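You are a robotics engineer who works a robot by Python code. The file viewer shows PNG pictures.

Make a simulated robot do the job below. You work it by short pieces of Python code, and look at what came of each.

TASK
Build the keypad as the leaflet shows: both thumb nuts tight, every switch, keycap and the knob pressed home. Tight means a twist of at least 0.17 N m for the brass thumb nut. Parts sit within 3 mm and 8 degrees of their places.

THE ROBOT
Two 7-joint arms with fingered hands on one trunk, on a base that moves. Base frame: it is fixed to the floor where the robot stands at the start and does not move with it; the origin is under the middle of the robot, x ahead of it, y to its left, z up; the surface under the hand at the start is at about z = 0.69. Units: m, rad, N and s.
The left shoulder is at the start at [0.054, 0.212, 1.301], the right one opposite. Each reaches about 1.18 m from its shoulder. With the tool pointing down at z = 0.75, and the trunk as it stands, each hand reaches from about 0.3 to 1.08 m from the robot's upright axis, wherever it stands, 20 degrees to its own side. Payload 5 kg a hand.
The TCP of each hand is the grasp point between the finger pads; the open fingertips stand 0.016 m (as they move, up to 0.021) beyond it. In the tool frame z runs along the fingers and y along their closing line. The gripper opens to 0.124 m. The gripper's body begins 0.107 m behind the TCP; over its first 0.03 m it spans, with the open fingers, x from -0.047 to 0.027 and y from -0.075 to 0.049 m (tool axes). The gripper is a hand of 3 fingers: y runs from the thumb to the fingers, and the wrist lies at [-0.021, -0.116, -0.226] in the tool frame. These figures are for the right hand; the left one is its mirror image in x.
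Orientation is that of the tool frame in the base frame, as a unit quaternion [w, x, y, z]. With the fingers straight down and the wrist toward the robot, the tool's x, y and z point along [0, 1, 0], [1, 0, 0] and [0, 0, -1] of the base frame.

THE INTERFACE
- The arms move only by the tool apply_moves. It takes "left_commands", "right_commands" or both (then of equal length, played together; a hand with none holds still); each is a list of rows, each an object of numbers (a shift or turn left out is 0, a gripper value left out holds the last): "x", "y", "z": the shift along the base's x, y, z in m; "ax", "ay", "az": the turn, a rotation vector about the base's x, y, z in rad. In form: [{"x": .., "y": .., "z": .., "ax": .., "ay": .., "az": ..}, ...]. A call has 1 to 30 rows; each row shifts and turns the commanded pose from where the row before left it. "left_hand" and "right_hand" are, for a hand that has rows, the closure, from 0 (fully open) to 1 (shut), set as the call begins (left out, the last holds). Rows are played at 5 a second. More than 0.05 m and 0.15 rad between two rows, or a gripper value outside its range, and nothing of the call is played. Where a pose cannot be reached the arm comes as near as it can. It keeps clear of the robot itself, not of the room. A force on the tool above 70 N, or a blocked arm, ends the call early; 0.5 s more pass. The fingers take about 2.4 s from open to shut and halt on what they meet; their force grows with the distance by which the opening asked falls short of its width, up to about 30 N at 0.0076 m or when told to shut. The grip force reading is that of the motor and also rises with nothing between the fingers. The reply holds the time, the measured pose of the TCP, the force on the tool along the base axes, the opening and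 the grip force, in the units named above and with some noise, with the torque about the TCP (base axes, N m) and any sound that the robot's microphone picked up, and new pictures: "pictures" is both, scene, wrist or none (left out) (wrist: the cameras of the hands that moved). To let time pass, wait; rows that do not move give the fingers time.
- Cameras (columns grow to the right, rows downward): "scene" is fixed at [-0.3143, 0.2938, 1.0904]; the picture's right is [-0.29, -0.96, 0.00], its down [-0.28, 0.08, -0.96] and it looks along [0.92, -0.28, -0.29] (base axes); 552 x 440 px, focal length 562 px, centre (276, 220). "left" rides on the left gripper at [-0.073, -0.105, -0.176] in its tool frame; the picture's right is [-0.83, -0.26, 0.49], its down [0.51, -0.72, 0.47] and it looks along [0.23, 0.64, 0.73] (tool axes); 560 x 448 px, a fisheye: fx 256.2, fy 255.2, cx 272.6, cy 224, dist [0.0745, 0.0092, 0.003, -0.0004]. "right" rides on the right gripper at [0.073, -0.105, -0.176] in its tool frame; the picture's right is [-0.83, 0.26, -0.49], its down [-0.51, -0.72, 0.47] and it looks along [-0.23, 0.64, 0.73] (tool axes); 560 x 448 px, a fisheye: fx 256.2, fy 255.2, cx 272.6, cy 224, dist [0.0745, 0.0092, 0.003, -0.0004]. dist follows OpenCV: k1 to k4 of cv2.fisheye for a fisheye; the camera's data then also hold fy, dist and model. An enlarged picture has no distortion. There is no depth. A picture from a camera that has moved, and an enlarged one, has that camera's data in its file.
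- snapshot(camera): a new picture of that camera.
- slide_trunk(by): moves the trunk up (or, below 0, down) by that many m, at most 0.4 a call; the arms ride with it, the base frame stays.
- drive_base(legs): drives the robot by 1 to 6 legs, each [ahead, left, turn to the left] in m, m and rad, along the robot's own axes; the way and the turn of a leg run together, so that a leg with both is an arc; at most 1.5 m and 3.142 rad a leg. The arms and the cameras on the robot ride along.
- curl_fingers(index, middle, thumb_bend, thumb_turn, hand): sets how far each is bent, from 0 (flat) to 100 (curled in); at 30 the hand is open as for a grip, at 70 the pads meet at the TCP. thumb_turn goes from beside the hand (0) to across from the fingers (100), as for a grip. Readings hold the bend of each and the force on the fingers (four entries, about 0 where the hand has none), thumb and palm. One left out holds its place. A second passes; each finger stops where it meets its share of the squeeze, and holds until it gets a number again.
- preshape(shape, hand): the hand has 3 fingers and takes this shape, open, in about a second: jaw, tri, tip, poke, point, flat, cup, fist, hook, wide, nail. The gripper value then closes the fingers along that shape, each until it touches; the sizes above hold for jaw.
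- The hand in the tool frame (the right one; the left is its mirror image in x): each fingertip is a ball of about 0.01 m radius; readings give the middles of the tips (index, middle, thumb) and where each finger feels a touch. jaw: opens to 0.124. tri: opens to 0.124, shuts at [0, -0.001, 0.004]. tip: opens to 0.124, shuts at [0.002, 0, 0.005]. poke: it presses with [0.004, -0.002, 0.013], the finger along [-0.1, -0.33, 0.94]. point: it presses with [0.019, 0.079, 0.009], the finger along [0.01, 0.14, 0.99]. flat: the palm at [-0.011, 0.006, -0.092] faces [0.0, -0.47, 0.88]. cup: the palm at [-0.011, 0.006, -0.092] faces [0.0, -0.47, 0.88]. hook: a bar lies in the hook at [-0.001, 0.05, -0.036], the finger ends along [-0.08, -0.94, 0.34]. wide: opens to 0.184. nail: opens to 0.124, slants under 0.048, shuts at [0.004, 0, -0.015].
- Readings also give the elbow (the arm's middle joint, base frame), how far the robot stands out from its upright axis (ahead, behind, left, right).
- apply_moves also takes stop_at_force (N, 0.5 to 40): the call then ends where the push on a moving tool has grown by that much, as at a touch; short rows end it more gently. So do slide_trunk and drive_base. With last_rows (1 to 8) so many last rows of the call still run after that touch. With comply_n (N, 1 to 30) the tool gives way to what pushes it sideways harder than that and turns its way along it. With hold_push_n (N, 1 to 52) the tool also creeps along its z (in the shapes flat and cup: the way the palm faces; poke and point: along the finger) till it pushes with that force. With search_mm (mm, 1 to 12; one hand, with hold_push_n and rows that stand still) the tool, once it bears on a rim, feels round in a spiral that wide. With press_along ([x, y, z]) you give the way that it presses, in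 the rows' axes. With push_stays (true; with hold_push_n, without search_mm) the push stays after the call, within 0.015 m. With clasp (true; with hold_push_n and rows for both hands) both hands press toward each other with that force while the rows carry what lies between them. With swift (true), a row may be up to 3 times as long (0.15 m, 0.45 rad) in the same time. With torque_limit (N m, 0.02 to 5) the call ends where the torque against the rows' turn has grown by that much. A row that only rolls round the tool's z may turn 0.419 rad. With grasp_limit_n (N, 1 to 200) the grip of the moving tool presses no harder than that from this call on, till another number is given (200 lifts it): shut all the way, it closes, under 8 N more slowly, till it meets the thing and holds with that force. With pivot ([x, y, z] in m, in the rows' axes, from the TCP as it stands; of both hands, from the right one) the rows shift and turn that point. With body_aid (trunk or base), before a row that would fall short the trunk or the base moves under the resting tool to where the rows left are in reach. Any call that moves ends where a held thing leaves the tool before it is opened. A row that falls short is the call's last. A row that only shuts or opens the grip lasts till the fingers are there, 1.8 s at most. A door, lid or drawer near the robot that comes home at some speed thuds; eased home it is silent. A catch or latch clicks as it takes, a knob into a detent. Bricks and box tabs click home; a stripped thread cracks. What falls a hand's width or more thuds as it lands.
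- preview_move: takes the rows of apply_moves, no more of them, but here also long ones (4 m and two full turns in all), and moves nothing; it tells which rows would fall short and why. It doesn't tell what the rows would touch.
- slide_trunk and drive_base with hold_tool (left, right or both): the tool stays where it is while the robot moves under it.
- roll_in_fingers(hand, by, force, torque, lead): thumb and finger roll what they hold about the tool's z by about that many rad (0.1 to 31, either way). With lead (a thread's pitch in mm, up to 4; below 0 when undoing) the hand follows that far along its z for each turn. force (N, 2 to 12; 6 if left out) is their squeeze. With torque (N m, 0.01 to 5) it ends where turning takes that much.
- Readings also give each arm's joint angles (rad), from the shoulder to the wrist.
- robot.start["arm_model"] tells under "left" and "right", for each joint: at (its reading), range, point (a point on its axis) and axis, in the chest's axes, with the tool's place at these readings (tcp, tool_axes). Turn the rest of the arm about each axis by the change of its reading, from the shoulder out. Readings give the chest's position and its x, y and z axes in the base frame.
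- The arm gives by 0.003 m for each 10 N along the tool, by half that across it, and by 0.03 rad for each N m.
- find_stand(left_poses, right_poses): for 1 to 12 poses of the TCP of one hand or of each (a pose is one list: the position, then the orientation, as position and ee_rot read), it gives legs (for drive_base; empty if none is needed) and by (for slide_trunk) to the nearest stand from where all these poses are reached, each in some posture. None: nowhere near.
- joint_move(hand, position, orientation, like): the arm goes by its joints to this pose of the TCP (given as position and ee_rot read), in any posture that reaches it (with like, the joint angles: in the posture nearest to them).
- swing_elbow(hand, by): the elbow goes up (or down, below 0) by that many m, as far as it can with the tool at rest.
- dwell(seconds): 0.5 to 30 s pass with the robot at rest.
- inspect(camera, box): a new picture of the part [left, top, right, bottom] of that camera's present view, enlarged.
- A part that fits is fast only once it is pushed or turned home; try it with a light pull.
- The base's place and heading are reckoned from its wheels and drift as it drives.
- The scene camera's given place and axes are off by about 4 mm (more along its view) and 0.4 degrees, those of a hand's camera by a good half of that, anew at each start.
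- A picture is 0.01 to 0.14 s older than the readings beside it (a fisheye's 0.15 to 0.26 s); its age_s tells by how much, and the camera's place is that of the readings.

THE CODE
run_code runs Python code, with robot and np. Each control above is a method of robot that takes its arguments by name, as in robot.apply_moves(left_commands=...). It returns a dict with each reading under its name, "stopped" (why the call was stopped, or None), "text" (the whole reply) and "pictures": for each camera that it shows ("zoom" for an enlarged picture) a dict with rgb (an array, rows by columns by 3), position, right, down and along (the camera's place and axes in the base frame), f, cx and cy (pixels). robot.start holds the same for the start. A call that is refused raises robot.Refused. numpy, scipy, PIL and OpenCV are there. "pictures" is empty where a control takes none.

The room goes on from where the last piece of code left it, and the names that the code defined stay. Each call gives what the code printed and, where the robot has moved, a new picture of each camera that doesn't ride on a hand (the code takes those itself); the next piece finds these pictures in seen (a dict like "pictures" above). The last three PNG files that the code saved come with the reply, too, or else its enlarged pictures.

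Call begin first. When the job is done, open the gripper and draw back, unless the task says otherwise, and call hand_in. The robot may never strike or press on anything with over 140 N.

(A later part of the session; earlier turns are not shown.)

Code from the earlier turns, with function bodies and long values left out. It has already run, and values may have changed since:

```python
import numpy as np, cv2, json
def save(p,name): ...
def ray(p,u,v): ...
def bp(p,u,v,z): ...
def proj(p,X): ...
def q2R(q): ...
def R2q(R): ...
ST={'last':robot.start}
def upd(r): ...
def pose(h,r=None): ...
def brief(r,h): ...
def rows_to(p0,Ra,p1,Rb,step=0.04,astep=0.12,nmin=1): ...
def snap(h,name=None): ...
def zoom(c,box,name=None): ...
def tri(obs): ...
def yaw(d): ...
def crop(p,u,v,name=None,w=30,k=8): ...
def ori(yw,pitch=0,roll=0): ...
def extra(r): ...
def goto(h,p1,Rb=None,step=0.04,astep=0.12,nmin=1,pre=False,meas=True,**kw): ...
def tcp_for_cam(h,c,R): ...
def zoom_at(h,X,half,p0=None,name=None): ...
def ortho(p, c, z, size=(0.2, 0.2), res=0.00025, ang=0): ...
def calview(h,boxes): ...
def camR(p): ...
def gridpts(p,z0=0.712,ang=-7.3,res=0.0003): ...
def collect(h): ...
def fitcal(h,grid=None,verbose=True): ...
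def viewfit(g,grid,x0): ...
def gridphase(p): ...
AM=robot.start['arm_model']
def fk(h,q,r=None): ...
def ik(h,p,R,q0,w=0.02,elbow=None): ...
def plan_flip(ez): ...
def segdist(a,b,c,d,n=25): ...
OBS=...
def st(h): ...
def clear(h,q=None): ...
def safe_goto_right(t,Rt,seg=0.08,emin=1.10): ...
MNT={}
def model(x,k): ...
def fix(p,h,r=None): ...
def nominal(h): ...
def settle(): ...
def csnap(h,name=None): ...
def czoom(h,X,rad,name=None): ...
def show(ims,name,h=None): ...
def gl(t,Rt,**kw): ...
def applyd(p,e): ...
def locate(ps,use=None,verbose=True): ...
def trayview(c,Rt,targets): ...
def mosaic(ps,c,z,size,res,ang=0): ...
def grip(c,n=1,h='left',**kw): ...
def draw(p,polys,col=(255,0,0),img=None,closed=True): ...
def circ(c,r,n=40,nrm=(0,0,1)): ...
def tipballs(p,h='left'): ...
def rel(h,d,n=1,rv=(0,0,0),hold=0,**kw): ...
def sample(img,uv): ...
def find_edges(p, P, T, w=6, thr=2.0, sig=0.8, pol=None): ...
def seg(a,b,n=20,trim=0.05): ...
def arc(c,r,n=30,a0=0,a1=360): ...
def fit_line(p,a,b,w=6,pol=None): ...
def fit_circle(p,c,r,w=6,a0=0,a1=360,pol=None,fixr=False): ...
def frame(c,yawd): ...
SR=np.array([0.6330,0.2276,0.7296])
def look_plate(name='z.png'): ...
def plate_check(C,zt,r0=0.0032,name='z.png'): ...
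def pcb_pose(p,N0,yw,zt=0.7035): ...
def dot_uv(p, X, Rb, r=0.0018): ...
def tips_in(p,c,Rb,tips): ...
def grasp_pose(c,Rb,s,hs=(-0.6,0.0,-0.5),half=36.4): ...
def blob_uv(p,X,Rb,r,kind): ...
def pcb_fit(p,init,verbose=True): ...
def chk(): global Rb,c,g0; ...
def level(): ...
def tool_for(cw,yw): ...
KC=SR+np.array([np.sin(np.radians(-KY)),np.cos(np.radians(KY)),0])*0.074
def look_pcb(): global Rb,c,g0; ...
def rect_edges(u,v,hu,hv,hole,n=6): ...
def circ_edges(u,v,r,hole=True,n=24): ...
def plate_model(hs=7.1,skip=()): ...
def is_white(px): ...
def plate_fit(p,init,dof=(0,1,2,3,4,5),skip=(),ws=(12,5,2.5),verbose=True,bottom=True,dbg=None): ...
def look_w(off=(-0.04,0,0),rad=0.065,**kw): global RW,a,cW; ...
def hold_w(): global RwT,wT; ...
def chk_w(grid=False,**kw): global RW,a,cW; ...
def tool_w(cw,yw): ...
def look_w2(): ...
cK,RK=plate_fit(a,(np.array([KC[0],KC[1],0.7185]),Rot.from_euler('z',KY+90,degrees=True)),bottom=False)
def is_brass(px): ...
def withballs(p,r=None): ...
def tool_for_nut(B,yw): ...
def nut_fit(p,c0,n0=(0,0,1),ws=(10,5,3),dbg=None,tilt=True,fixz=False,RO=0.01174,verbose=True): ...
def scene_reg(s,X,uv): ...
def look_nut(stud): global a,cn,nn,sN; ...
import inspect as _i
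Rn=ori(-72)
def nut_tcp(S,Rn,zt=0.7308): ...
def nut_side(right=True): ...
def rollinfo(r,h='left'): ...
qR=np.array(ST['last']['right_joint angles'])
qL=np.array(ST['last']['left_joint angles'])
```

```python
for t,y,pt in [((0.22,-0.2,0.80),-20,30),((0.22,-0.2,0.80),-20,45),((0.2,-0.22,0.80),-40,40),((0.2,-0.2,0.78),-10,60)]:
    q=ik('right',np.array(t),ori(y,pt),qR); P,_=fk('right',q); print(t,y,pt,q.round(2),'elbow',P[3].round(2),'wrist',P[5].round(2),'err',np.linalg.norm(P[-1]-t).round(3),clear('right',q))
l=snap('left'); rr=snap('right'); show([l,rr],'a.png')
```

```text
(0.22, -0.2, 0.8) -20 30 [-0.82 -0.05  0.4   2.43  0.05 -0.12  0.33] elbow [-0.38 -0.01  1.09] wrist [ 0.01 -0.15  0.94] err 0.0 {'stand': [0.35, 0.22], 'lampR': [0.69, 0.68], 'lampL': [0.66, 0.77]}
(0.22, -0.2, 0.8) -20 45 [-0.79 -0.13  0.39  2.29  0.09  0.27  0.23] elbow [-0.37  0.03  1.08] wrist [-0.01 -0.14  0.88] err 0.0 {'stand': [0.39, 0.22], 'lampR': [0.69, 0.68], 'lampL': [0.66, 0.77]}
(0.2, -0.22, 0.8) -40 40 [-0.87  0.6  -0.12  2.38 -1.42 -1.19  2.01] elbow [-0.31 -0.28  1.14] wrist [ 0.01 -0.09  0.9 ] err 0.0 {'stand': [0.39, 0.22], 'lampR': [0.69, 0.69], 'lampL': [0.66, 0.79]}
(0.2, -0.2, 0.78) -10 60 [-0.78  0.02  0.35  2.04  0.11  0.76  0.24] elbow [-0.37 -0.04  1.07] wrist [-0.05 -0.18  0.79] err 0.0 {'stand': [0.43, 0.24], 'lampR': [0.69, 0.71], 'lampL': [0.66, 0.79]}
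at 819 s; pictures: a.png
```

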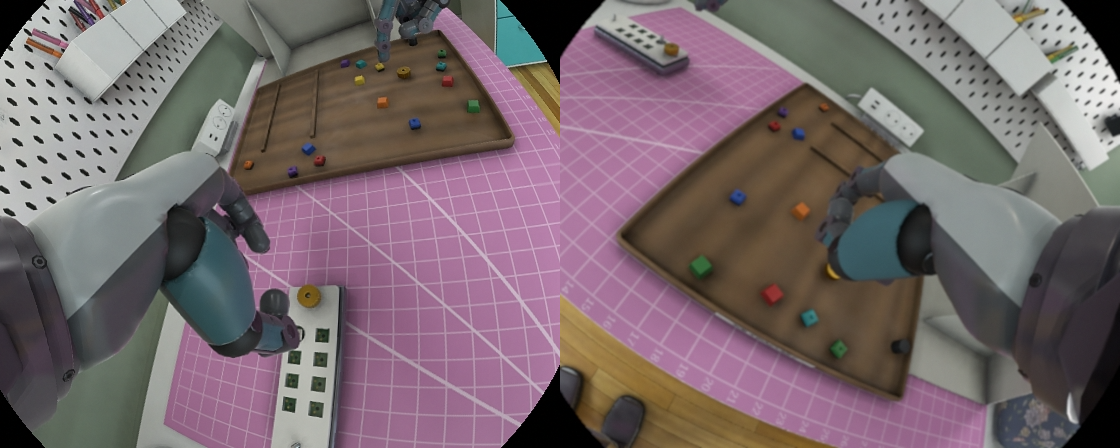

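```python
way=[((0.27,-0.15,0.78),-10,-15),((0.19,-0.22,0.765),-15,-25),((0.14,-0.31,0.76),-25,-25)]
q=qR
for t,y,pt in way:
    q=ik('right',np.array(t),ori(y,pt),q); P,_=fk('right',q); print(t,y,pt,q.round(2),'elbow',P[3].round(2),'wrist',P[5].round(2),'err',np.linalg.norm(P[-1]-t).round(3),clear('right',q))
r=upd(robot.preshape(shape='poke',hand='right'))
for t,y,pt in way:
    r=goto('right',t,ori(y,pt),step=0.02,astep=0.07); st('right')
    if r['stopped'] or 'out of reach' in r['text'] or clear('right')['stand'][0]<0.13: break
```

```text
(0.27, -0.15, 0.78) -10 -15 [-0.42  0.5   0.28  2.51  0.41 -1.38  0.43] elbow [-0.21 -0.26  0.98] wrist [ 0.22 -0.17  1.02] err 0.005 {'stand': [0.2, 0.18], 'lampR': [0.56, 0.56], 'lampL': [0.63, 0.63]}
(0.19, -0.22, 0.765) -15 -25 [-0.59  0.49  0.5   2.45  0.61 -1.39  0.37] elbow [-0.27 -0.26  1.04] wrist [ 0.18 -0.24  1.02] err 0.0 {'stand': [0.18, 0.16], 'lampR': [0.56, 0.56], 'lampL': [0.66, 0.69]}
(0.14, -0.31, 0.76) -25 -25 [-0.7   0.42  0.72  2.34  0.75 -1.29  0.3 ] elbow [-0.31 -0.23  1.07] wrist [ 0.12 -0.33  1.01] err 0.0 {'stand': [0.21, 0.19], 'lampR': [0.56, 0.56], 'lampL': [0.66, 0.78]}
  ! right hand out of reach, approached as far as the arm can: row 6 (row 6: joint 4 at its end (1 is at the shoulder); short by 0.01 m and 0.017 rad)
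right t 822.1 p [ 0.2967 -0.1394  0.7755] rv [ 0.9 11.4 -8.6] F [0.6, 0.6, 0.8] T [-0.01, 0.0, 0.02] gap 0.0 gf 0.0 stop None
   elbow [-0.205, -0.2526, 0.9741] [-0.375, 0.497, 0.227, 2.51, 0.346, -1.349, 0.431] {'stand': [0.2, 0.18], 'lampR': [0.56, 0.56], 'lampL': [0.61, 0.61]}
at 822 s; pictures: scene
```

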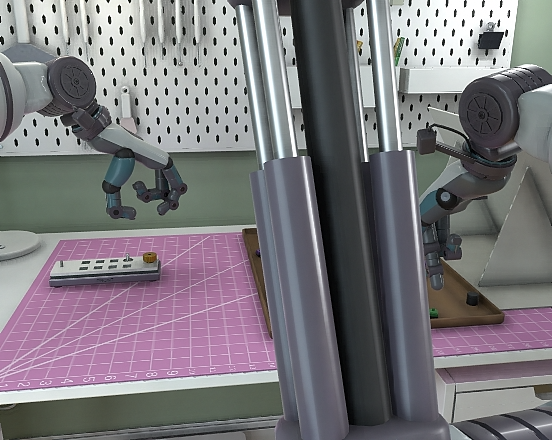

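```python
r=goto('right',(0.26,-0.18,0.757),ori(-12,-20),step=0.02,astep=0.07); st('right')
rr=snap('right','a.png')
```

```text
right t 823.2 p [ 0.2584 -0.1808  0.7573] rv [  2.1  20.2 -12.1] F [-0.1, 0.7, 0.4] T [-0.02, 0.02, 0.01] gap 0.0 gf 0.0 stop None
   elbow [-0.2107, -0.2688, 0.9932] [-0.428, 0.529, 0.325, 2.449, 0.478, -1.41, 0.433] {'stand': [0.16, 0.15], 'lampR': [0.55, 0.55], 'lampL': [0.64, 0.64]}
at 823 s; pictures: scene, a.png
```

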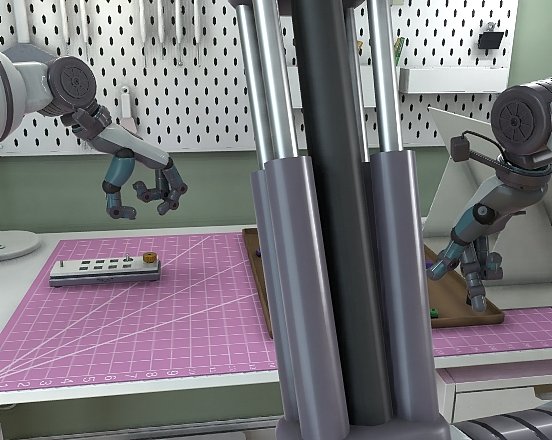

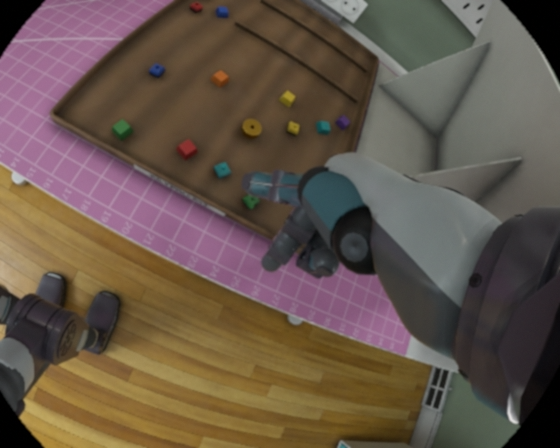

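```python
r=goto('right',(0.19,-0.23,0.75),ori(-15,-25),step=0.02,astep=0.07); st('right')
if not r['stopped'] and 'out of reach' not in r['text']:
    r=goto('right',(0.16,-0.30,0.75),ori(-22,-25),step=0.02,astep=0.07); st('right')
Rg=ori(-72); NB=np.array([0.421,-0.132,0.7112])
r=gl(np.array([0.50,0.0,0.78]),Rg); 
r=gl(NB-Rg.apply([-0.0045,-0.001,-0.0155])+[0,0,0.04],Rg); st('left')
r=settle(); pos,Rt=pose('left')
w=czoom('left',[0.30,-0.08,0.693],0.08); a=czoom('left',NB,0.035); l=csnap('left'); w,a=locate([w,a],[w]); withballs(a)
show([draw(a,[circ(NB,0.012)]),w,l],'z.png')
```

```text
right t 824.8 p [ 0.1901 -0.2303  0.7498] rv [  3.2  24.7 -14.8] F [0.3, 0.3, 0.7] T [0.0, 0.02, 0.02] gap 0.0 gf 0.1 stop None
   elbow [-0.263, -0.2641, 1.0437] [-0.602, 0.506, 0.49, 2.416, 0.609, -1.346, 0.361] {'stand': [0.17, 0.16], 'lampR': [0.56, 0.56], 'lampL': [0.66, 0.7]}
right t 826.1 p [ 0.1586 -0.2968  0.7494] rv [  5.3  24.9 -21.6] F [-0.5, -0.5, 0.3] T [-0.03, 0.01, -0.04] gap 0.0 gf 0.0 stop None
   elbow [-0.2902, -0.2568, 1.0679] [-0.679, 0.476, 0.654, 2.328, 0.737, -1.283, 0.316] {'stand': [0.18, 0.17], 'lampR': [0.56, 0.56], 'lampL': [0.66, 0.76]}
left t 830.2 p [ 0.4285 -0.1299  0.7383] rv [  0.1   0.1 -72.2] F [-0.4, -0.1, 0.0] T [0.02, -0.02, 0.01] gap 0.0372 gf 0.0 stop None
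   elbow [0.3332, 0.4175, 0.9097] [0.969, 0.099, -1.351, 1.745, 0.503, -1.124, 0.19] {'stand': [0.31, 0.27], 'lampR': [0.57, 0.57], 'lampL': [0.47, 0.47]}
locate 185 [ 1.89 -2.3   0.84 -0.45 -0.35  0.01] 0.12
at 831 s; pictures: scene, z.png
```

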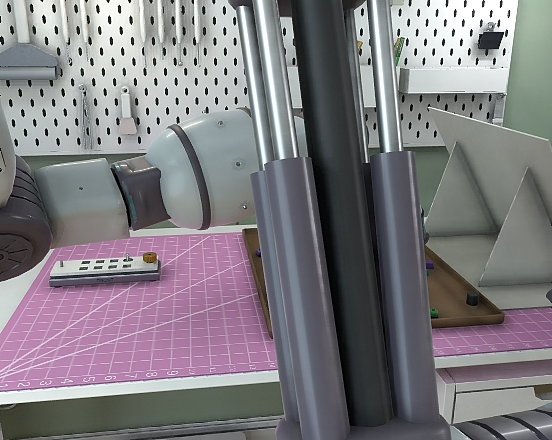

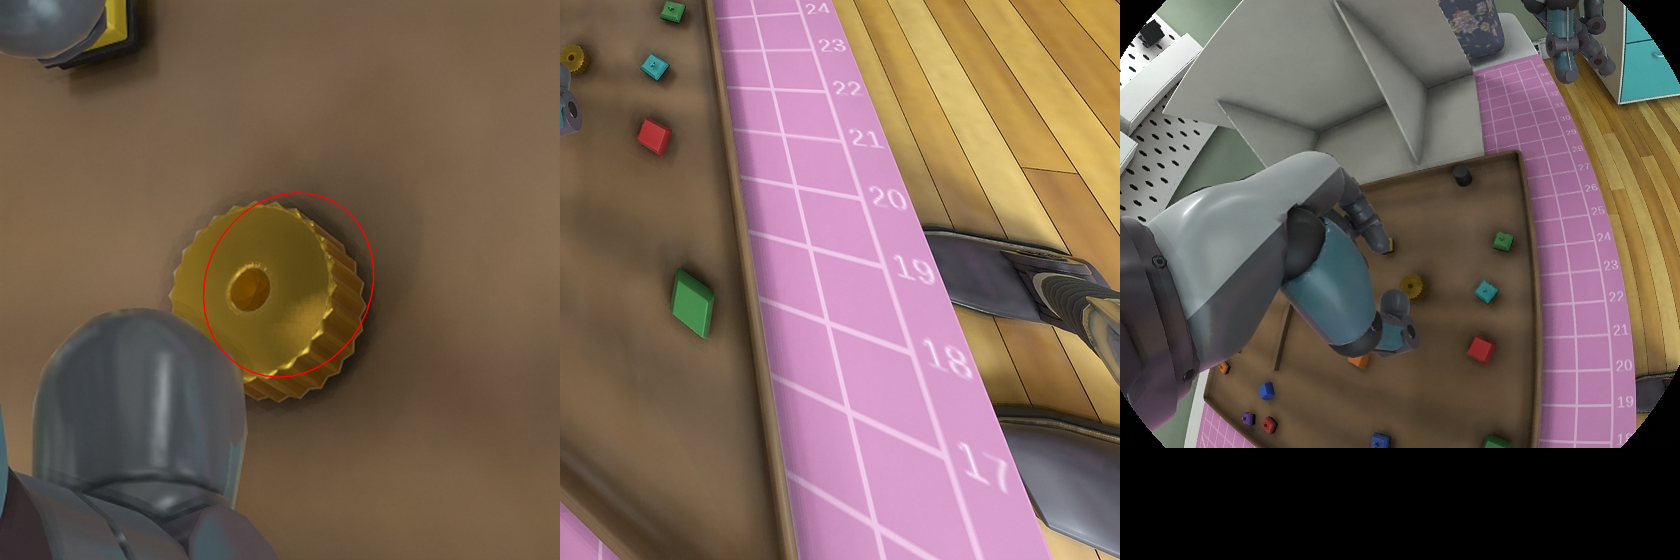

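```python
c0=bp(a,250,286,0.7112); D=[]; NB,nn=nut_fit(a,c0,dbg=D,tilt=False,fixz=True)
Rg=ori(-88); MIDN=np.array([-0.0042,-0.0008,-0.0155])
r=grip(0.72,2)
t=NB-Rg.apply(MIDN); t[2]=0.712
r=goto('left',t+[0,0,0.015],Rg,step=0.01,astep=0.07); r=goto('left',t,Rg,step=0.006); r=settle(); brief(r,'left')
a=czoom('left',NB,0.035); withballs(a); D=[]; c1,nn=nut_fit(a,NB,dbg=D,tilt=False,fixz=True); show([D[0]],'z.png')
```

```text
nut n 111 40 med 0.6 top [ 0.4261 -0.1319  0.7112] tool [-3.8 -1.5 26.9] tilt [-0. -0.]
left t 834.7 p [ 0.43   -0.1338  0.71  ] rv [  0.3   0.1 -87.7] F [0.3, -0.7, -0.1] T [0.01, -0.04, 0.01] gap 0.0354 gf 0.1 stop None
nut n 8 21 med 0.5 top [ 0.4257 -0.1301  0.7112] tool [-5.6 -3.7 -1.5] tilt [-0. -0.]
at 835 s; pictures: scene, z.png
```

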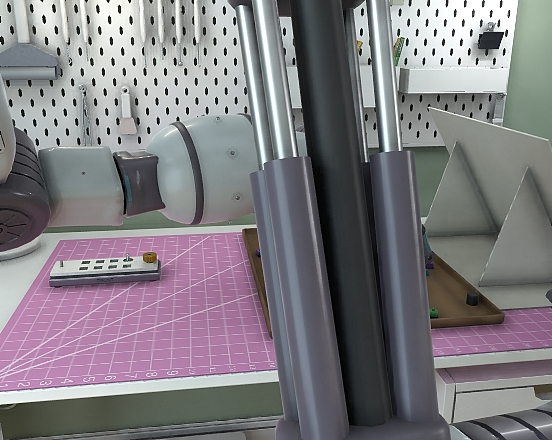

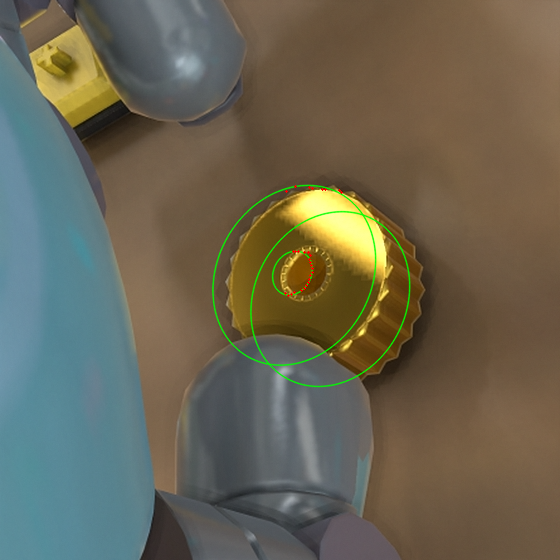

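```python
D=[]; c1,nn=nut_fit(a,bp(a,306,273,0.7112),dbg=D,tilt=False,fixz=True); c1b,_=nut_fit(a,c1,tilt=False,fixz=False)
NB=c1; t=NB-Rg.apply(MIDN); t[2]=0.695
r=goto('left',t,Rg,step=0.004); r=settle(); brief(r,'left')
a=czoom('left',NB,0.035); withballs(a); D=[]; c1,nn=nut_fit(a,NB,dbg=D,tilt=False,fixz=True); c1b,_=nut_fit(a,c1,tilt=False,fixz=False); show([D[0]],'z.png'); print(r['left_fingertips'])
```

```text
nut n 96 40 med 1.04 top [ 0.4239 -0.1289  0.7112] tool [-7.3 -4.9 -1.5] tilt [-0. -0.]
nut n 87 40 med 0.85 top [ 0.4243 -0.1295  0.7102] tool [-7.  -4.3 -0.5] tilt [-0. -0.]
left t 836.6 p [ 0.4265 -0.1284  0.6927] rv [  0.2   0.  -88.3] F [-0.3, 0.0, 0.9] T [-0.03, -0.03, -0.01] gap 0.0354 gf 0.0 stop None
nut n 112 34 med 0.87 top [ 0.4232 -0.1293  0.7112] tool [ -4.2   0.2 -18.2] tilt [-0.  0.]
nut n 111 34 med 0.85 top [ 0.4231 -0.1293  0.7113] tool [ -4.2   0.1 -18.3] tilt [-0.  0.]
[[-0.0042, 0.0272, -0.0141], [0.0127, -0.0037, -0.0567], [-0.0023, -0.0283, -0.0167]]
at 837 s; pictures: scene, z.png
```

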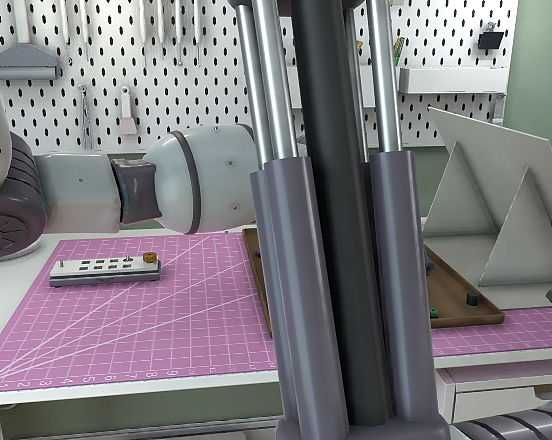

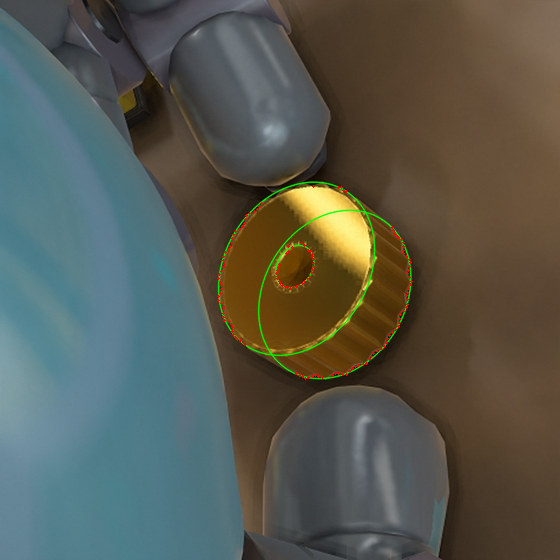

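```python
r=grip(0.9,8,grasp_limit_n=5,hold_push_n=2); brief(r,'left'); print(r['left_finger forces'],r.get('left_touch'))
r=rel('left',[0,0,0.016],4,hold=1); brief(r,'left'); print(r['left_finger forces'],r.get('left_touch'))
pos,Rt=pose('left'); c0=pos+Rt.apply([-0.0045,-0.0005,-0.0195])
a=czoom('left',c0-[0,0,0.006],0.032); withballs(a); D=[]; cn,nn=nut_fit(a,c0,dbg=D); show([D[0]],'z.png')
```

```text
left t 839.9 p [ 0.4264 -0.1282  0.6922] rv [  0.1   0.1 -88.3] F [0.4, -0.2, 2.8] T [0.0, 0.03, 0.01] gap 0.0174 gf 4.8 stop None
[3.8, 0.1, 0.1, 0.0, 4.1, 0.1] [[-0.0033, 0.0083, -0.0155], None, [-0.0037, -0.0126, -0.0163]]
left t 841.5 p [ 0.4274 -0.1277  0.7091] rv [  0.2   0.  -88.3] F [0.2, 0.1, -0.5] T [-0.03, 0.02, -0.01] gap 0.0172 gf 5.2 stop None
[3.6, 0.0, 0.0, 0.2, 3.7, 0.1] [[-0.004, 0.0092, -0.0145], None, [-0.004, -0.0132, -0.0167]]
nut n 41 22 med 0.82 top [ 0.4238 -0.1282  0.7249] tool [ -3.8   0.1 -16. ] tilt [ -0.6 -11.3]
at 841 s; pictures: scene, z.png
```

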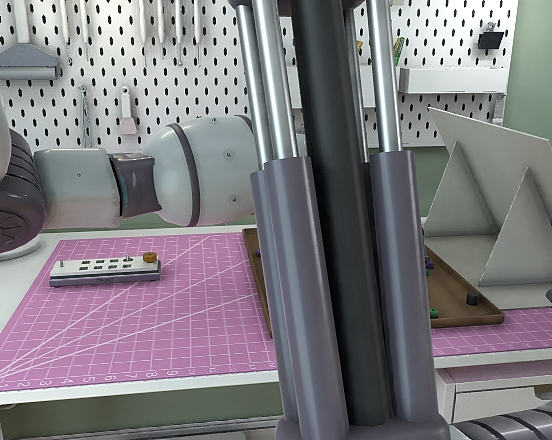

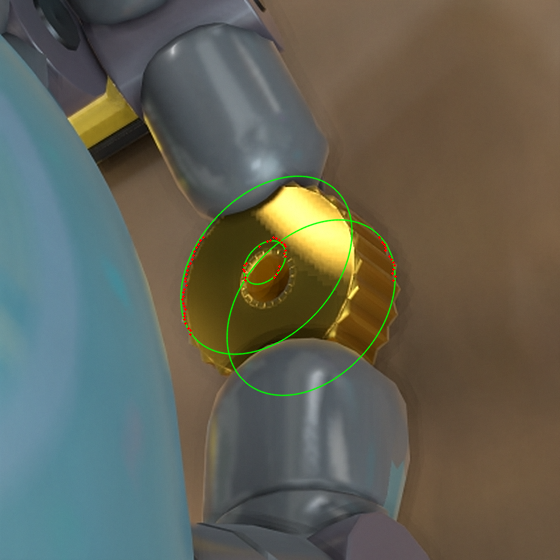

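```python
z0=a
r=rel('left',[0,0,0.012],3,hold=1); brief(r,'left'); print(r['left_finger forces'],r.get('left_touch'))
pos,Rt=pose('left')
a=czoom('left',pos+Rt.apply([-0.0045,-0.0005,-0.0135]),0.025); withballs(a); show([z0,a],'z.png')
```

```text
left t 842.8 p [ 0.4285 -0.1303  0.7202] rv [  0.2   0.  -88.3] F [-0.4, 0.0, -0.4] T [0.01, 0.01, 0.0] gap 0.0172 gf 4.9 stop None
[3.6, 0.0, 0.0, 0.0, 3.6, 0.1] [[-0.0038, 0.0084, -0.015], None, [-0.0049, -0.0128, -0.0167]]
at 843 s; pictures: scene, z.png
```

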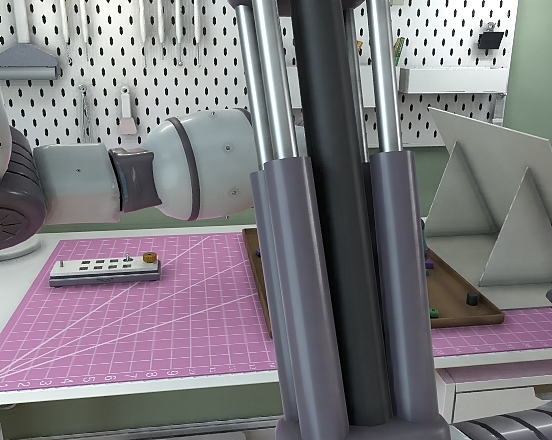

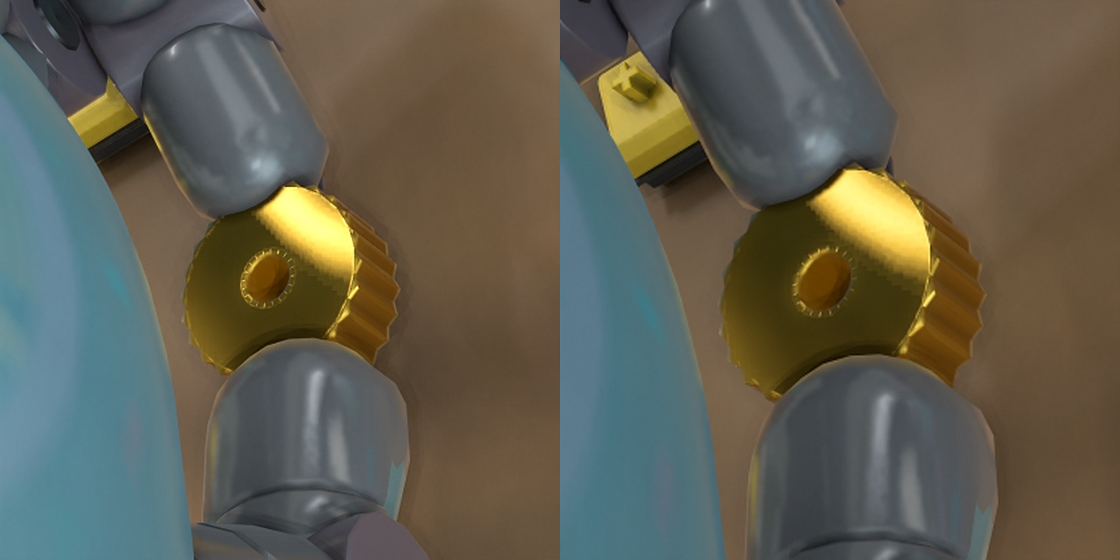

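```python
zt=pos[2]+0.0185
for n0 in [(0,0,1),(0,0.12,1)]:
    n0=np.array(n0)/np.linalg.norm(n0); D=[]; cn,nn=nut_fit(a,bp(a,264,281,zt),n0,dbg=D); cn,nn=nut_fit(a,cn,nn,dbg=D)
nT=a['Rt'].inv().apply(cn-a['tcp']); nnT=a['Rt'].inv().apply(nn); print(nT,nnT)
show(D,'z.png')
```

```text
nut n 62 31 med 0.76 top [ 0.4255 -0.1289  0.7348] tool [ -3.1  -1.3 -15. ] tilt [-0.4  0.9]
nut n 63 30 med 0.79 top [ 0.4255 -0.1289  0.7348] tool [ -3.1  -1.2 -15. ] tilt [-0.3  1.1]
nut n 63 32 med 0.65 top [ 0.4255 -0.1288  0.7349] tool [ -3.2  -1.3 -15.1] tilt [-0.2  1.4]
nut n 62 31 med 0.77 top [ 0.4256 -0.129   0.7347] tool [ -3.1  -1.2 -14.9] tilt [-0.5  1.1]
[-0.0031 -0.0012 -0.0149] [-0.0053 -0.0223 -0.9997]
at 843 s; pictures: z.png
```

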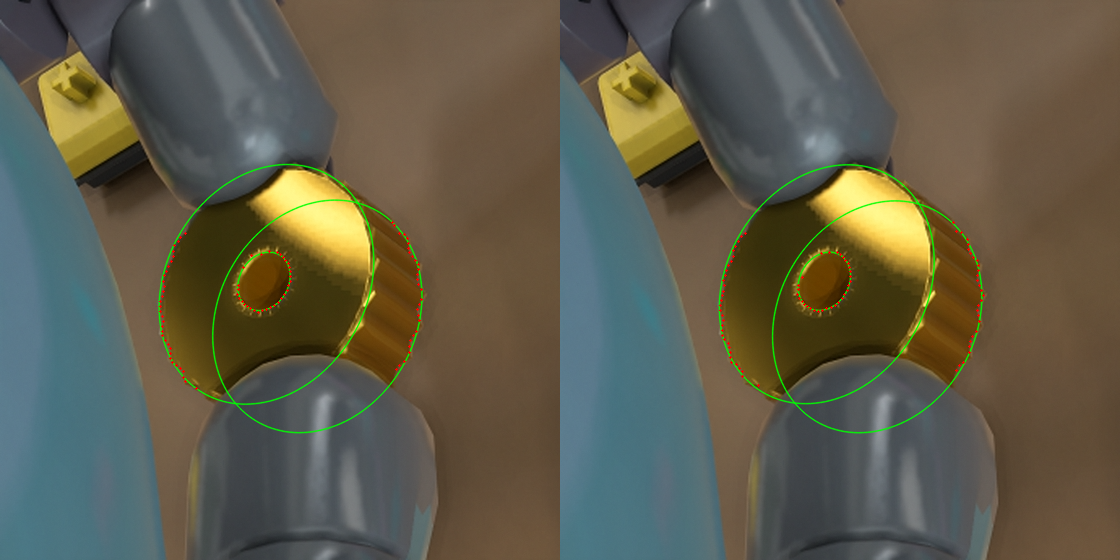

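```python
print(ST['last']['left_fingertips'])
p,_=pose('left'); r=goto('left',[p[0],p[1],0.699],Rg,step=0.005); 
for k in range(7):
    r=rel('left',[0,0,-0.001],1,hold=2); print(r['left_position'],r['left_mean force'],r['left_finger forces'])
    if r['left_mean force'][2]>0.6: break
pos,Rt=pose('left'); a=czoom('left',pos+Rt.apply([-0.0045,-0.0005,-0.0135]),0.025); withballs(a); show([a],'z.png')
```

```text
[[-0.0048, 0.0171, -0.0147], [0.013, -0.0029, -0.069], [-0.0029, -0.0222, -0.0167]]
[0.4268, -0.1303, 0.6986] [0.02, 0.08, -0.27] [3.7, 0.1, 0.1, 0.0, 3.6, 0.0]
[0.4285, -0.1287, 0.699] [-0.03, -0.17, -0.48] [3.6, 0.0, 0.0, 0.0, 3.6, 0.0]
[0.4273, -0.1292, 0.6977] [0.2, -0.01, -0.59] [3.6, 0.1, 0.0, 0.0, 3.5, 0.0]
[0.4276, -0.1286, 0.6956] [0.24, -0.05, -0.41] [3.5, 0.1, 0.0, 0.0, 3.6, 0.0]
[0.4277, -0.1289, 0.6965] [0.18, -0.05, -0.36] [4.2, 0.0, 0.0, 0.0, 4.2, 0.0]
[0.4272, -0.1298, 0.6934] [-0.05, 0.08, -0.16] [4.3, 0.0, 0.0, 0.0, 4.3, 0.0]
[0.4277, -0.1291, 0.6943] [0.3, -0.15, 1.16] [4.9, 0.0, 0.1, 0.0, 4.4, 0.1]
at 852 s; pictures: scene, z.png
```

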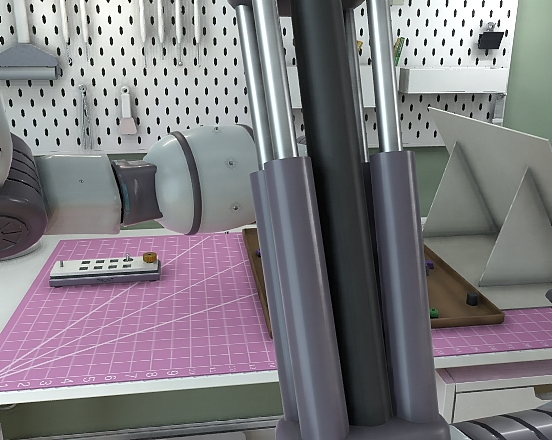

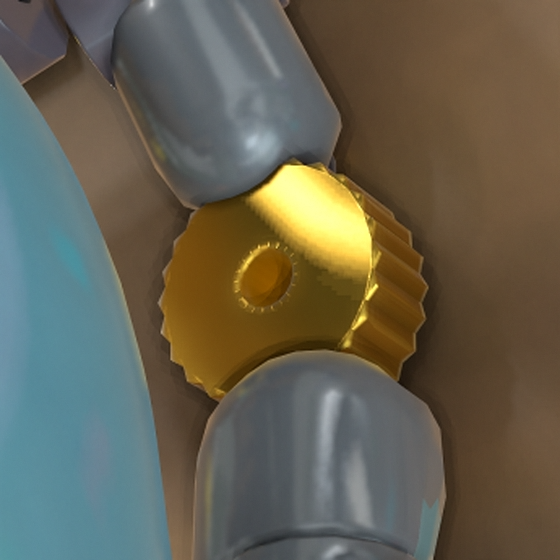

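```python
r=grip(0.76,3); r=rel('left',[0,0,-0.002],2,hold=2); print(r['left_position'],r['left_mean force'],r['left_fingertips'])
r=grip(0.89,8,grasp_limit_n=4,hold_push_n=4); brief(r,'left'); print(r['left_finger forces'],r.get('left_touch'),r['left_fingertips'])
pos,Rt=pose('left'); a0=czoom('left',pos+Rt.apply([-0.0045,-0.0005,-0.0135]),0.025)
r=rel('left',[0,0,0.010],5,hold=2); brief(r,'left'); print(r['left_finger forces'],r.get('left_touch'),r['left_fingertips'])
pos,Rt=pose('left'); a=czoom('left',pos+Rt.apply([-0.0045,-0.0005,-0.0135]),0.025); withballs(a); show([a0,a],'z.png')
```

```text
[0.428, -0.1291, 0.6921] [0.5, -0.42, 2.49] [[-0.0045, 0.0246, -0.0148], [0.0132, -0.0036, -0.057], [-0.0026, -0.026, -0.0172]]
left t 858.9 p [ 0.4275 -0.1304  0.6915] rv [ -0.2  -0.2 -88.3] F [0.7, -1.5, 4.0] T [-0.05, 0.07, 0.05] gap 0.0193 gf 4.0 stop None
[6.6, 0.1, 0.0, 0.0, 2.4, 0.0] [[-0.0073, 0.0108, -0.0096], None, [-0.0041, -0.0115, -0.0173]] [[-0.0049, 0.0176, -0.015], [0.0132, -0.0034, -0.0661], [-0.0025, -0.0225, -0.0174]]
left t 860.8 p [ 0.4277 -0.1264  0.7009] rv [  0.1  -0.1 -88.2] F [-0.7, 0.1, -0.2] T [0.0, -0.01, 0.03] gap 0.018 gf 4.1 stop None
[3.0, 0.1, 0.0, 0.1, 2.9, 0.0] [[-0.005, 0.0101, -0.0145], None, [-0.0038, -0.0134, -0.0169]] [[-0.0061, 0.0172, -0.0152], [0.0132, -0.0034, -0.0661], [-0.0025, -0.0225, -0.0174]]
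at 861 s; pictures: scene, z.png
```

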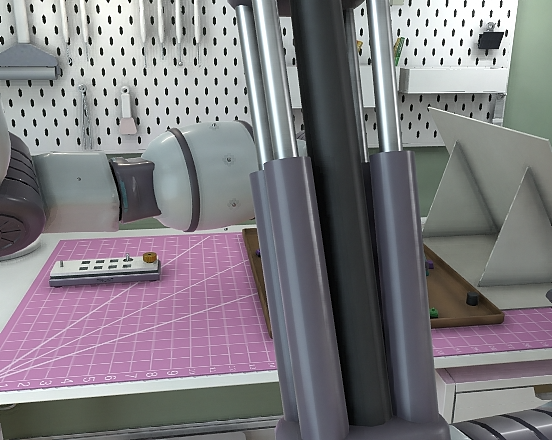

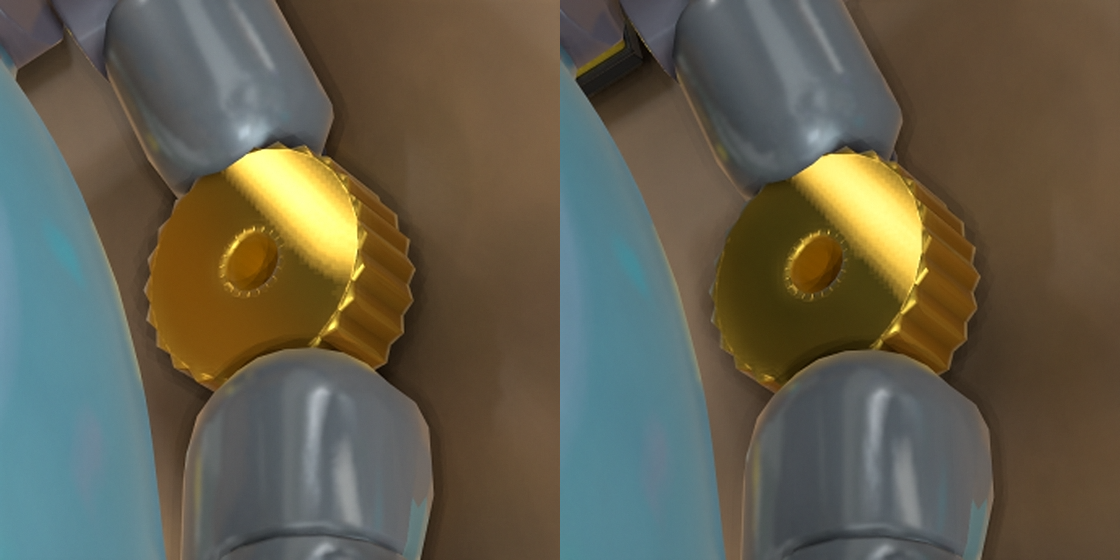

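```python
D=[]; cn,nn=nut_fit(a,bp(a,256,264,pos[2]+0.019),dbg=D); cn,nn=nut_fit(a,cn,nn,dbg=D)
nT=a['Rt'].inv().apply(cn-a['tcp']); nnT=a['Rt'].inv().apply(nn); print(nT,nnT)
r=rel('left',[0,0,0.05],6); print(r['left_finger forces'])
SL=2*KC-SR; print(SL)
Rg=ori(-65)
r=gl(np.array([0.56,0.15,0.76]),ori(-75),step=0.02,astep=0.06); print(r['left_finger forces'],r['stopped'])
r=gl(SL+[0,0,0.014+0.015]-Rg.apply(nT),Rg,step=0.02,astep=0.06); r=settle(); st('left'); print(r['left_finger forces'],r['left_touch'])
pos,Rt=pose('left'); X=pos+Rt.apply([-0.075,-0.02,0]); X[2]=0.693
w=czoom('left',X,0.075); b=czoom('left',cK,0.085); w,b=locate([w,b],[w]); c_,R_=plate_fit(b,(cK,RK),dof=(0,1,2,3,4,5),bottom=False); c_,R_=plate_fit(b,(cK,RK),dof=(0,1,5),bottom=False)
show([w,b],'a.png'); d=look_nut(SL)
```

```text
nut n 59 35 med 0.71 top [ 0.4231 -0.1249  0.7208] tool [ -4.9  -2.2 -19.7] tilt [ 0.3 -2.1]
nut n 58 32 med 0.71 top [ 0.4231 -0.1248  0.7209] tool [ -4.9  -2.3 -19.8] tilt [ 0.4 -2.3]
[-0.0049 -0.0023 -0.0198] [ 0.0069  0.0409 -0.9991]
[3.6, 0.1, 0.0, 0.1, 3.6, 0.0]
[0.653  0.3742 0.7296]
[3.6, 0.0, 0.0, 0.0, 3.6, 0.1] None
left t 870.1 p [0.6558 0.3739 0.739 ] rv [  0.3  -0.1 -64.9] F [-0.6, -0.2, 0.7] T [-0.01, -0.01, -0.01] gap 0.0171 gf 3.7 stop None
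   elbow [0.2833, 0.7483, 1.0574] [1.063, 0.869, -1.087, 1.679, 1.347, -0.829, -0.564] {'stand': [0.84, 0.76], 'lampR': [0.97, 0.97], 'lampL': [0.37, 0.37]}
[3.5, 0.0, 0.1, 0.0, 3.4, 0.0] [[-0.0041, 0.0097, -0.0153], None, [-0.0044, -0.0132, -0.0164]]
locate 281 [-0.27 -0.16  0.37 -0.2   0.11  1.07] 0.06
plate n 134 med 0.06 c [0.6433 0.3014 0.7184] ypr [82.32 -0.1  -0.02]
plate n 134 med 0.08 c [0.6435 0.3012 0.7182] ypr [82.23  0.07 -0.08]
locate 259 [-0.28 -0.16  0.39 -0.15  0.11  0.95] 0.06
nut n 56 38 med 0.6 top [0.6508 0.3734 0.7577] tool [ -4.6  -1.8 -18.4] tilt [-0.2 -0.2]
bottom-stud mm (upright) [-2.26 -0.8  14.12] [3.5, 0.1, 0.0, 0.1, 3.5, 0.0] [0.4, 0.2, -1.5] 0.0171
at 871 s; pictures: scene, a.png, z.png
```

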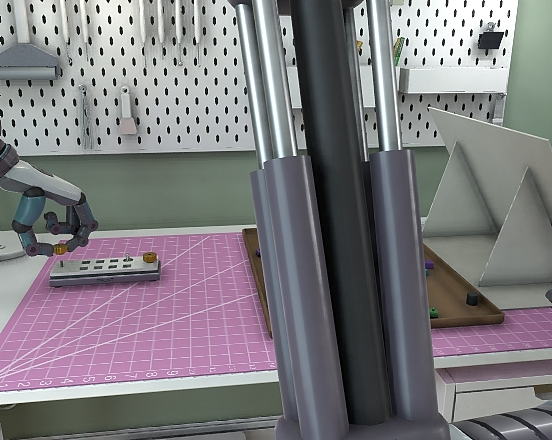

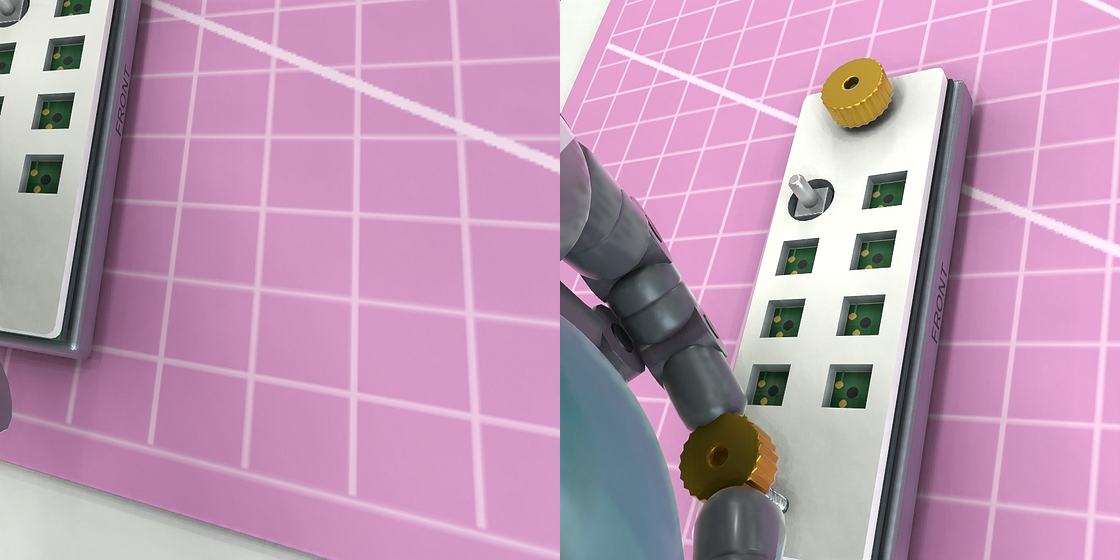

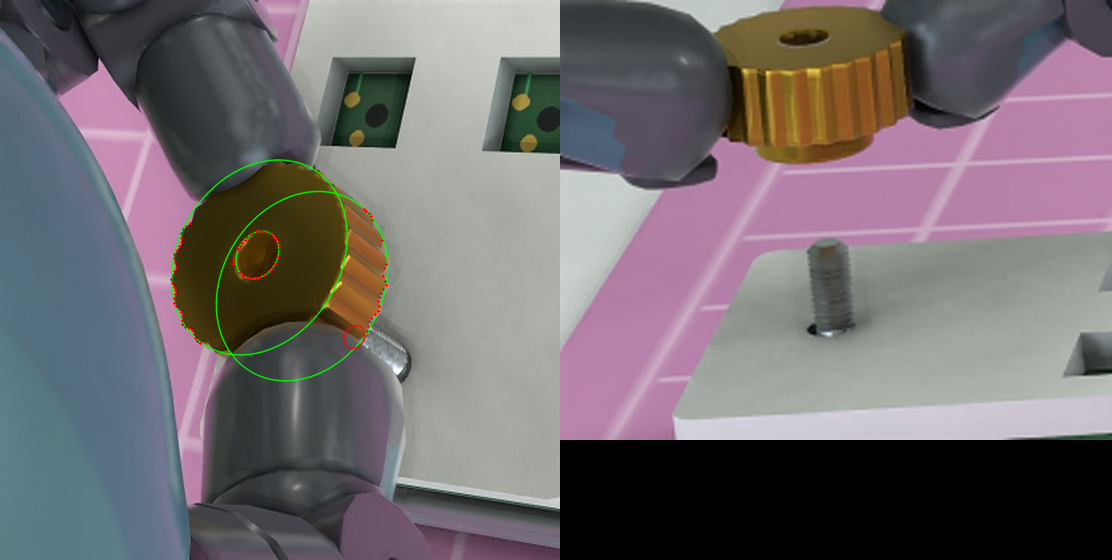

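```python
nT=a['Rt'].inv().apply(cn-a['tcp']); nnT=a['Rt'].inv().apply(nn)
r=rel('left',[0.004,0,0.008],2,hold=1); r=settle(); pos,Rt=pose('left'); X=pos+Rt.apply([-0.075,-0.02,0]); X[2]=0.693
w=czoom('left',X,0.075); b=czoom('left',SL-[0,0,0.006],0.018); w,b=locate([w,b],[w])
polys=[circ(SL,0.0025),circ(SL-[0,0,0.0114],0.0025)]
show([draw(b,polys),b],'z.png')
```

```text
locate 277 [-0.3  -0.92 -0.24 -0.25  0.11  0.93] 0.07
at 872 s; pictures: scene, z.png
```

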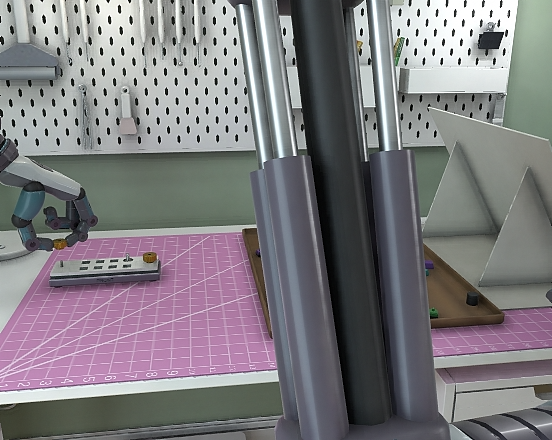

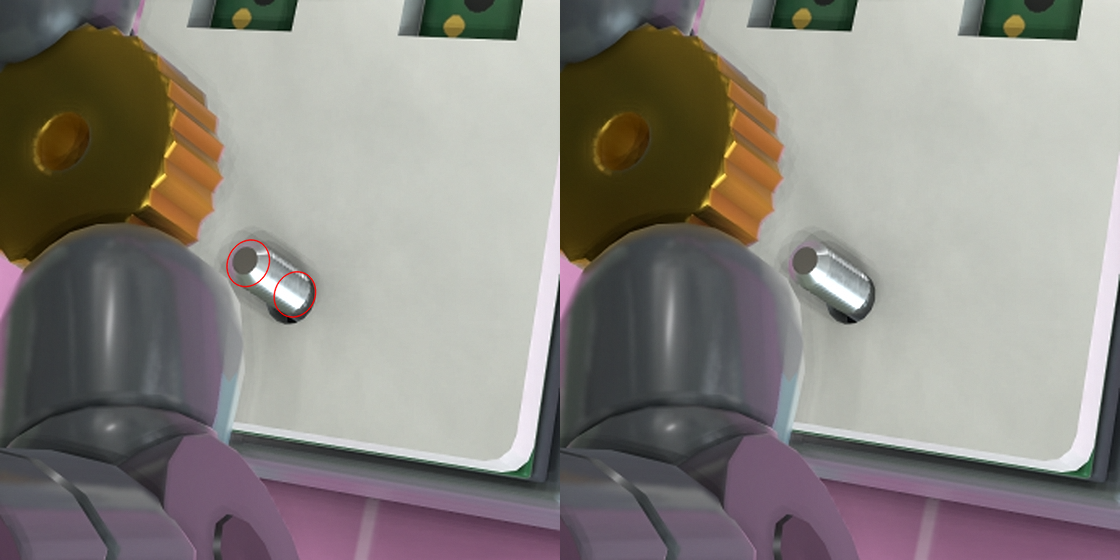

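```python
nT=np.array([-0.0048,-0.0021,-0.0192]); nnT=np.array([0,0,-1.])
r=goto('left',SL+[0,0,0.014+0.003]-Rg.apply(nT),Rg,step=0.005); d=look_nut(SL)
```

```text
locate 257 [-0.06 -1.37  0.63 -0.44 -0.01 -0.4 ] 0.07
nut n 61 40 med 0.72 top [0.6537 0.3741 0.7456] tool [ -4.6  -1.7 -18.2] tilt [-0.7 -0.6]
bottom-stud mm (upright) [ 0.68 -0.12  1.98] [3.5, 0.1, 0.0, 0.0, 3.5, 0.0] [-0.1, 0.0, -1.0] 0.0171
at 874 s; pictures: scene, z.png
```

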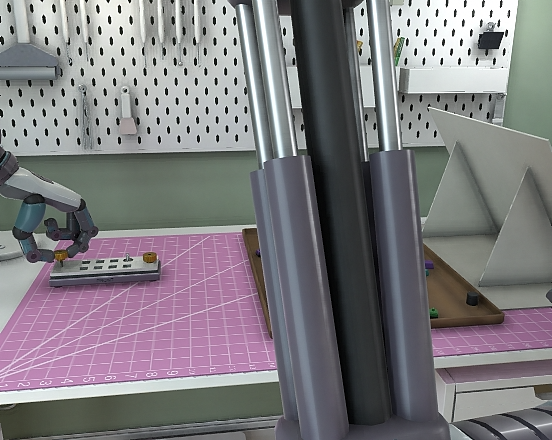

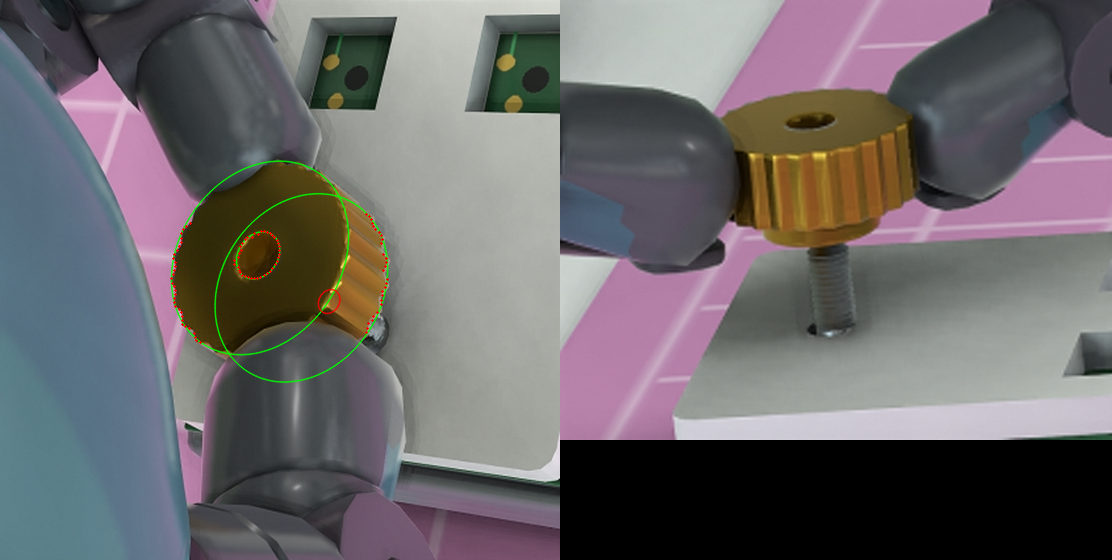

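```python
r=rel('left',[-0.0003,-0.0005,-0.001],1,hold=2)
for k in range(11):
    r=rel('left',[0,0,-0.001],1,hold=3); print(r['left_position'],r['left_mean force'],r['left_finger forces'])
    if r['left_mean force'][2]>0.6: break
d=look_nut(SL)
```

```text
[0.6584, 0.3752, 0.7248] [0.15, -0.12, -0.24] [3.2, 0.0, 0.1, 0.0, 3.4, 0.1]
[0.6588, 0.3749, 0.7241] [-0.39, -0.04, -0.18] [3.5, 0.0, 0.1, 0.1, 3.5, 0.1]
[0.6588, 0.3749, 0.724] [-0.25, 0.03, -0.48] [3.5, 0.0, 0.0, 0.1, 3.5, 0.1]
[0.6583, 0.3751, 0.7234] [-0.16, 0.11, -0.3] [3.5, 0.0, 0.0, 0.0, 3.5, 0.1]
[0.6594, 0.3742, 0.7218] [-0.05, -0.23, -0.72] [3.5, 0.1, 0.1, 0.0, 3.5, 0.0]
[0.6588, 0.3744, 0.7209] [0.15, 0.26, -0.54] [3.5, 0.0, 0.0, 0.1, 3.5, 0.0]
[0.6591, 0.3744, 0.7193] [-0.16, 0.2, -0.81] [3.3, 0.0, 0.0, 0.1, 3.4, 0.1]
[0.6585, 0.3754, 0.7185] [-0.19, 0.02, -0.22] [3.1, 0.1, 0.0, 0.0, 3.0, 0.0]
[0.658, 0.3758, 0.7168] [1.03, -0.97, -1.49] [4.1, 0.0, 0.0, 0.0, 2.3, 0.0]
[0.6577, 0.3754, 0.7172] [0.33, -2.13, 0.38] [4.7, 0.0, 0.0, 0.0, 2.3, 0.1]
[0.6577, 0.3751, 0.7168] [0.35, -1.4, 1.77] [4.3, 0.1, 0.0, 0.0, 3.1, 0.1]
locate 254 [-0.11 -0.82 -0.31 -0.18  0.01 -0.37] 0.07
nut n 60 35 med 0.61 top [0.6529 0.3743 0.736 ] tool [ -5.1  -2.2 -19.4] tilt [0.1 0.6]
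bottom-stud mm (upright) [-0.1   0.11 -7.65] [4.4, 0.0, 0.1, 0.1, 3.2, 0.1] [0.3, -1.3, 2.3] 0.0171
at 891 s; pictures: scene, z.png
```

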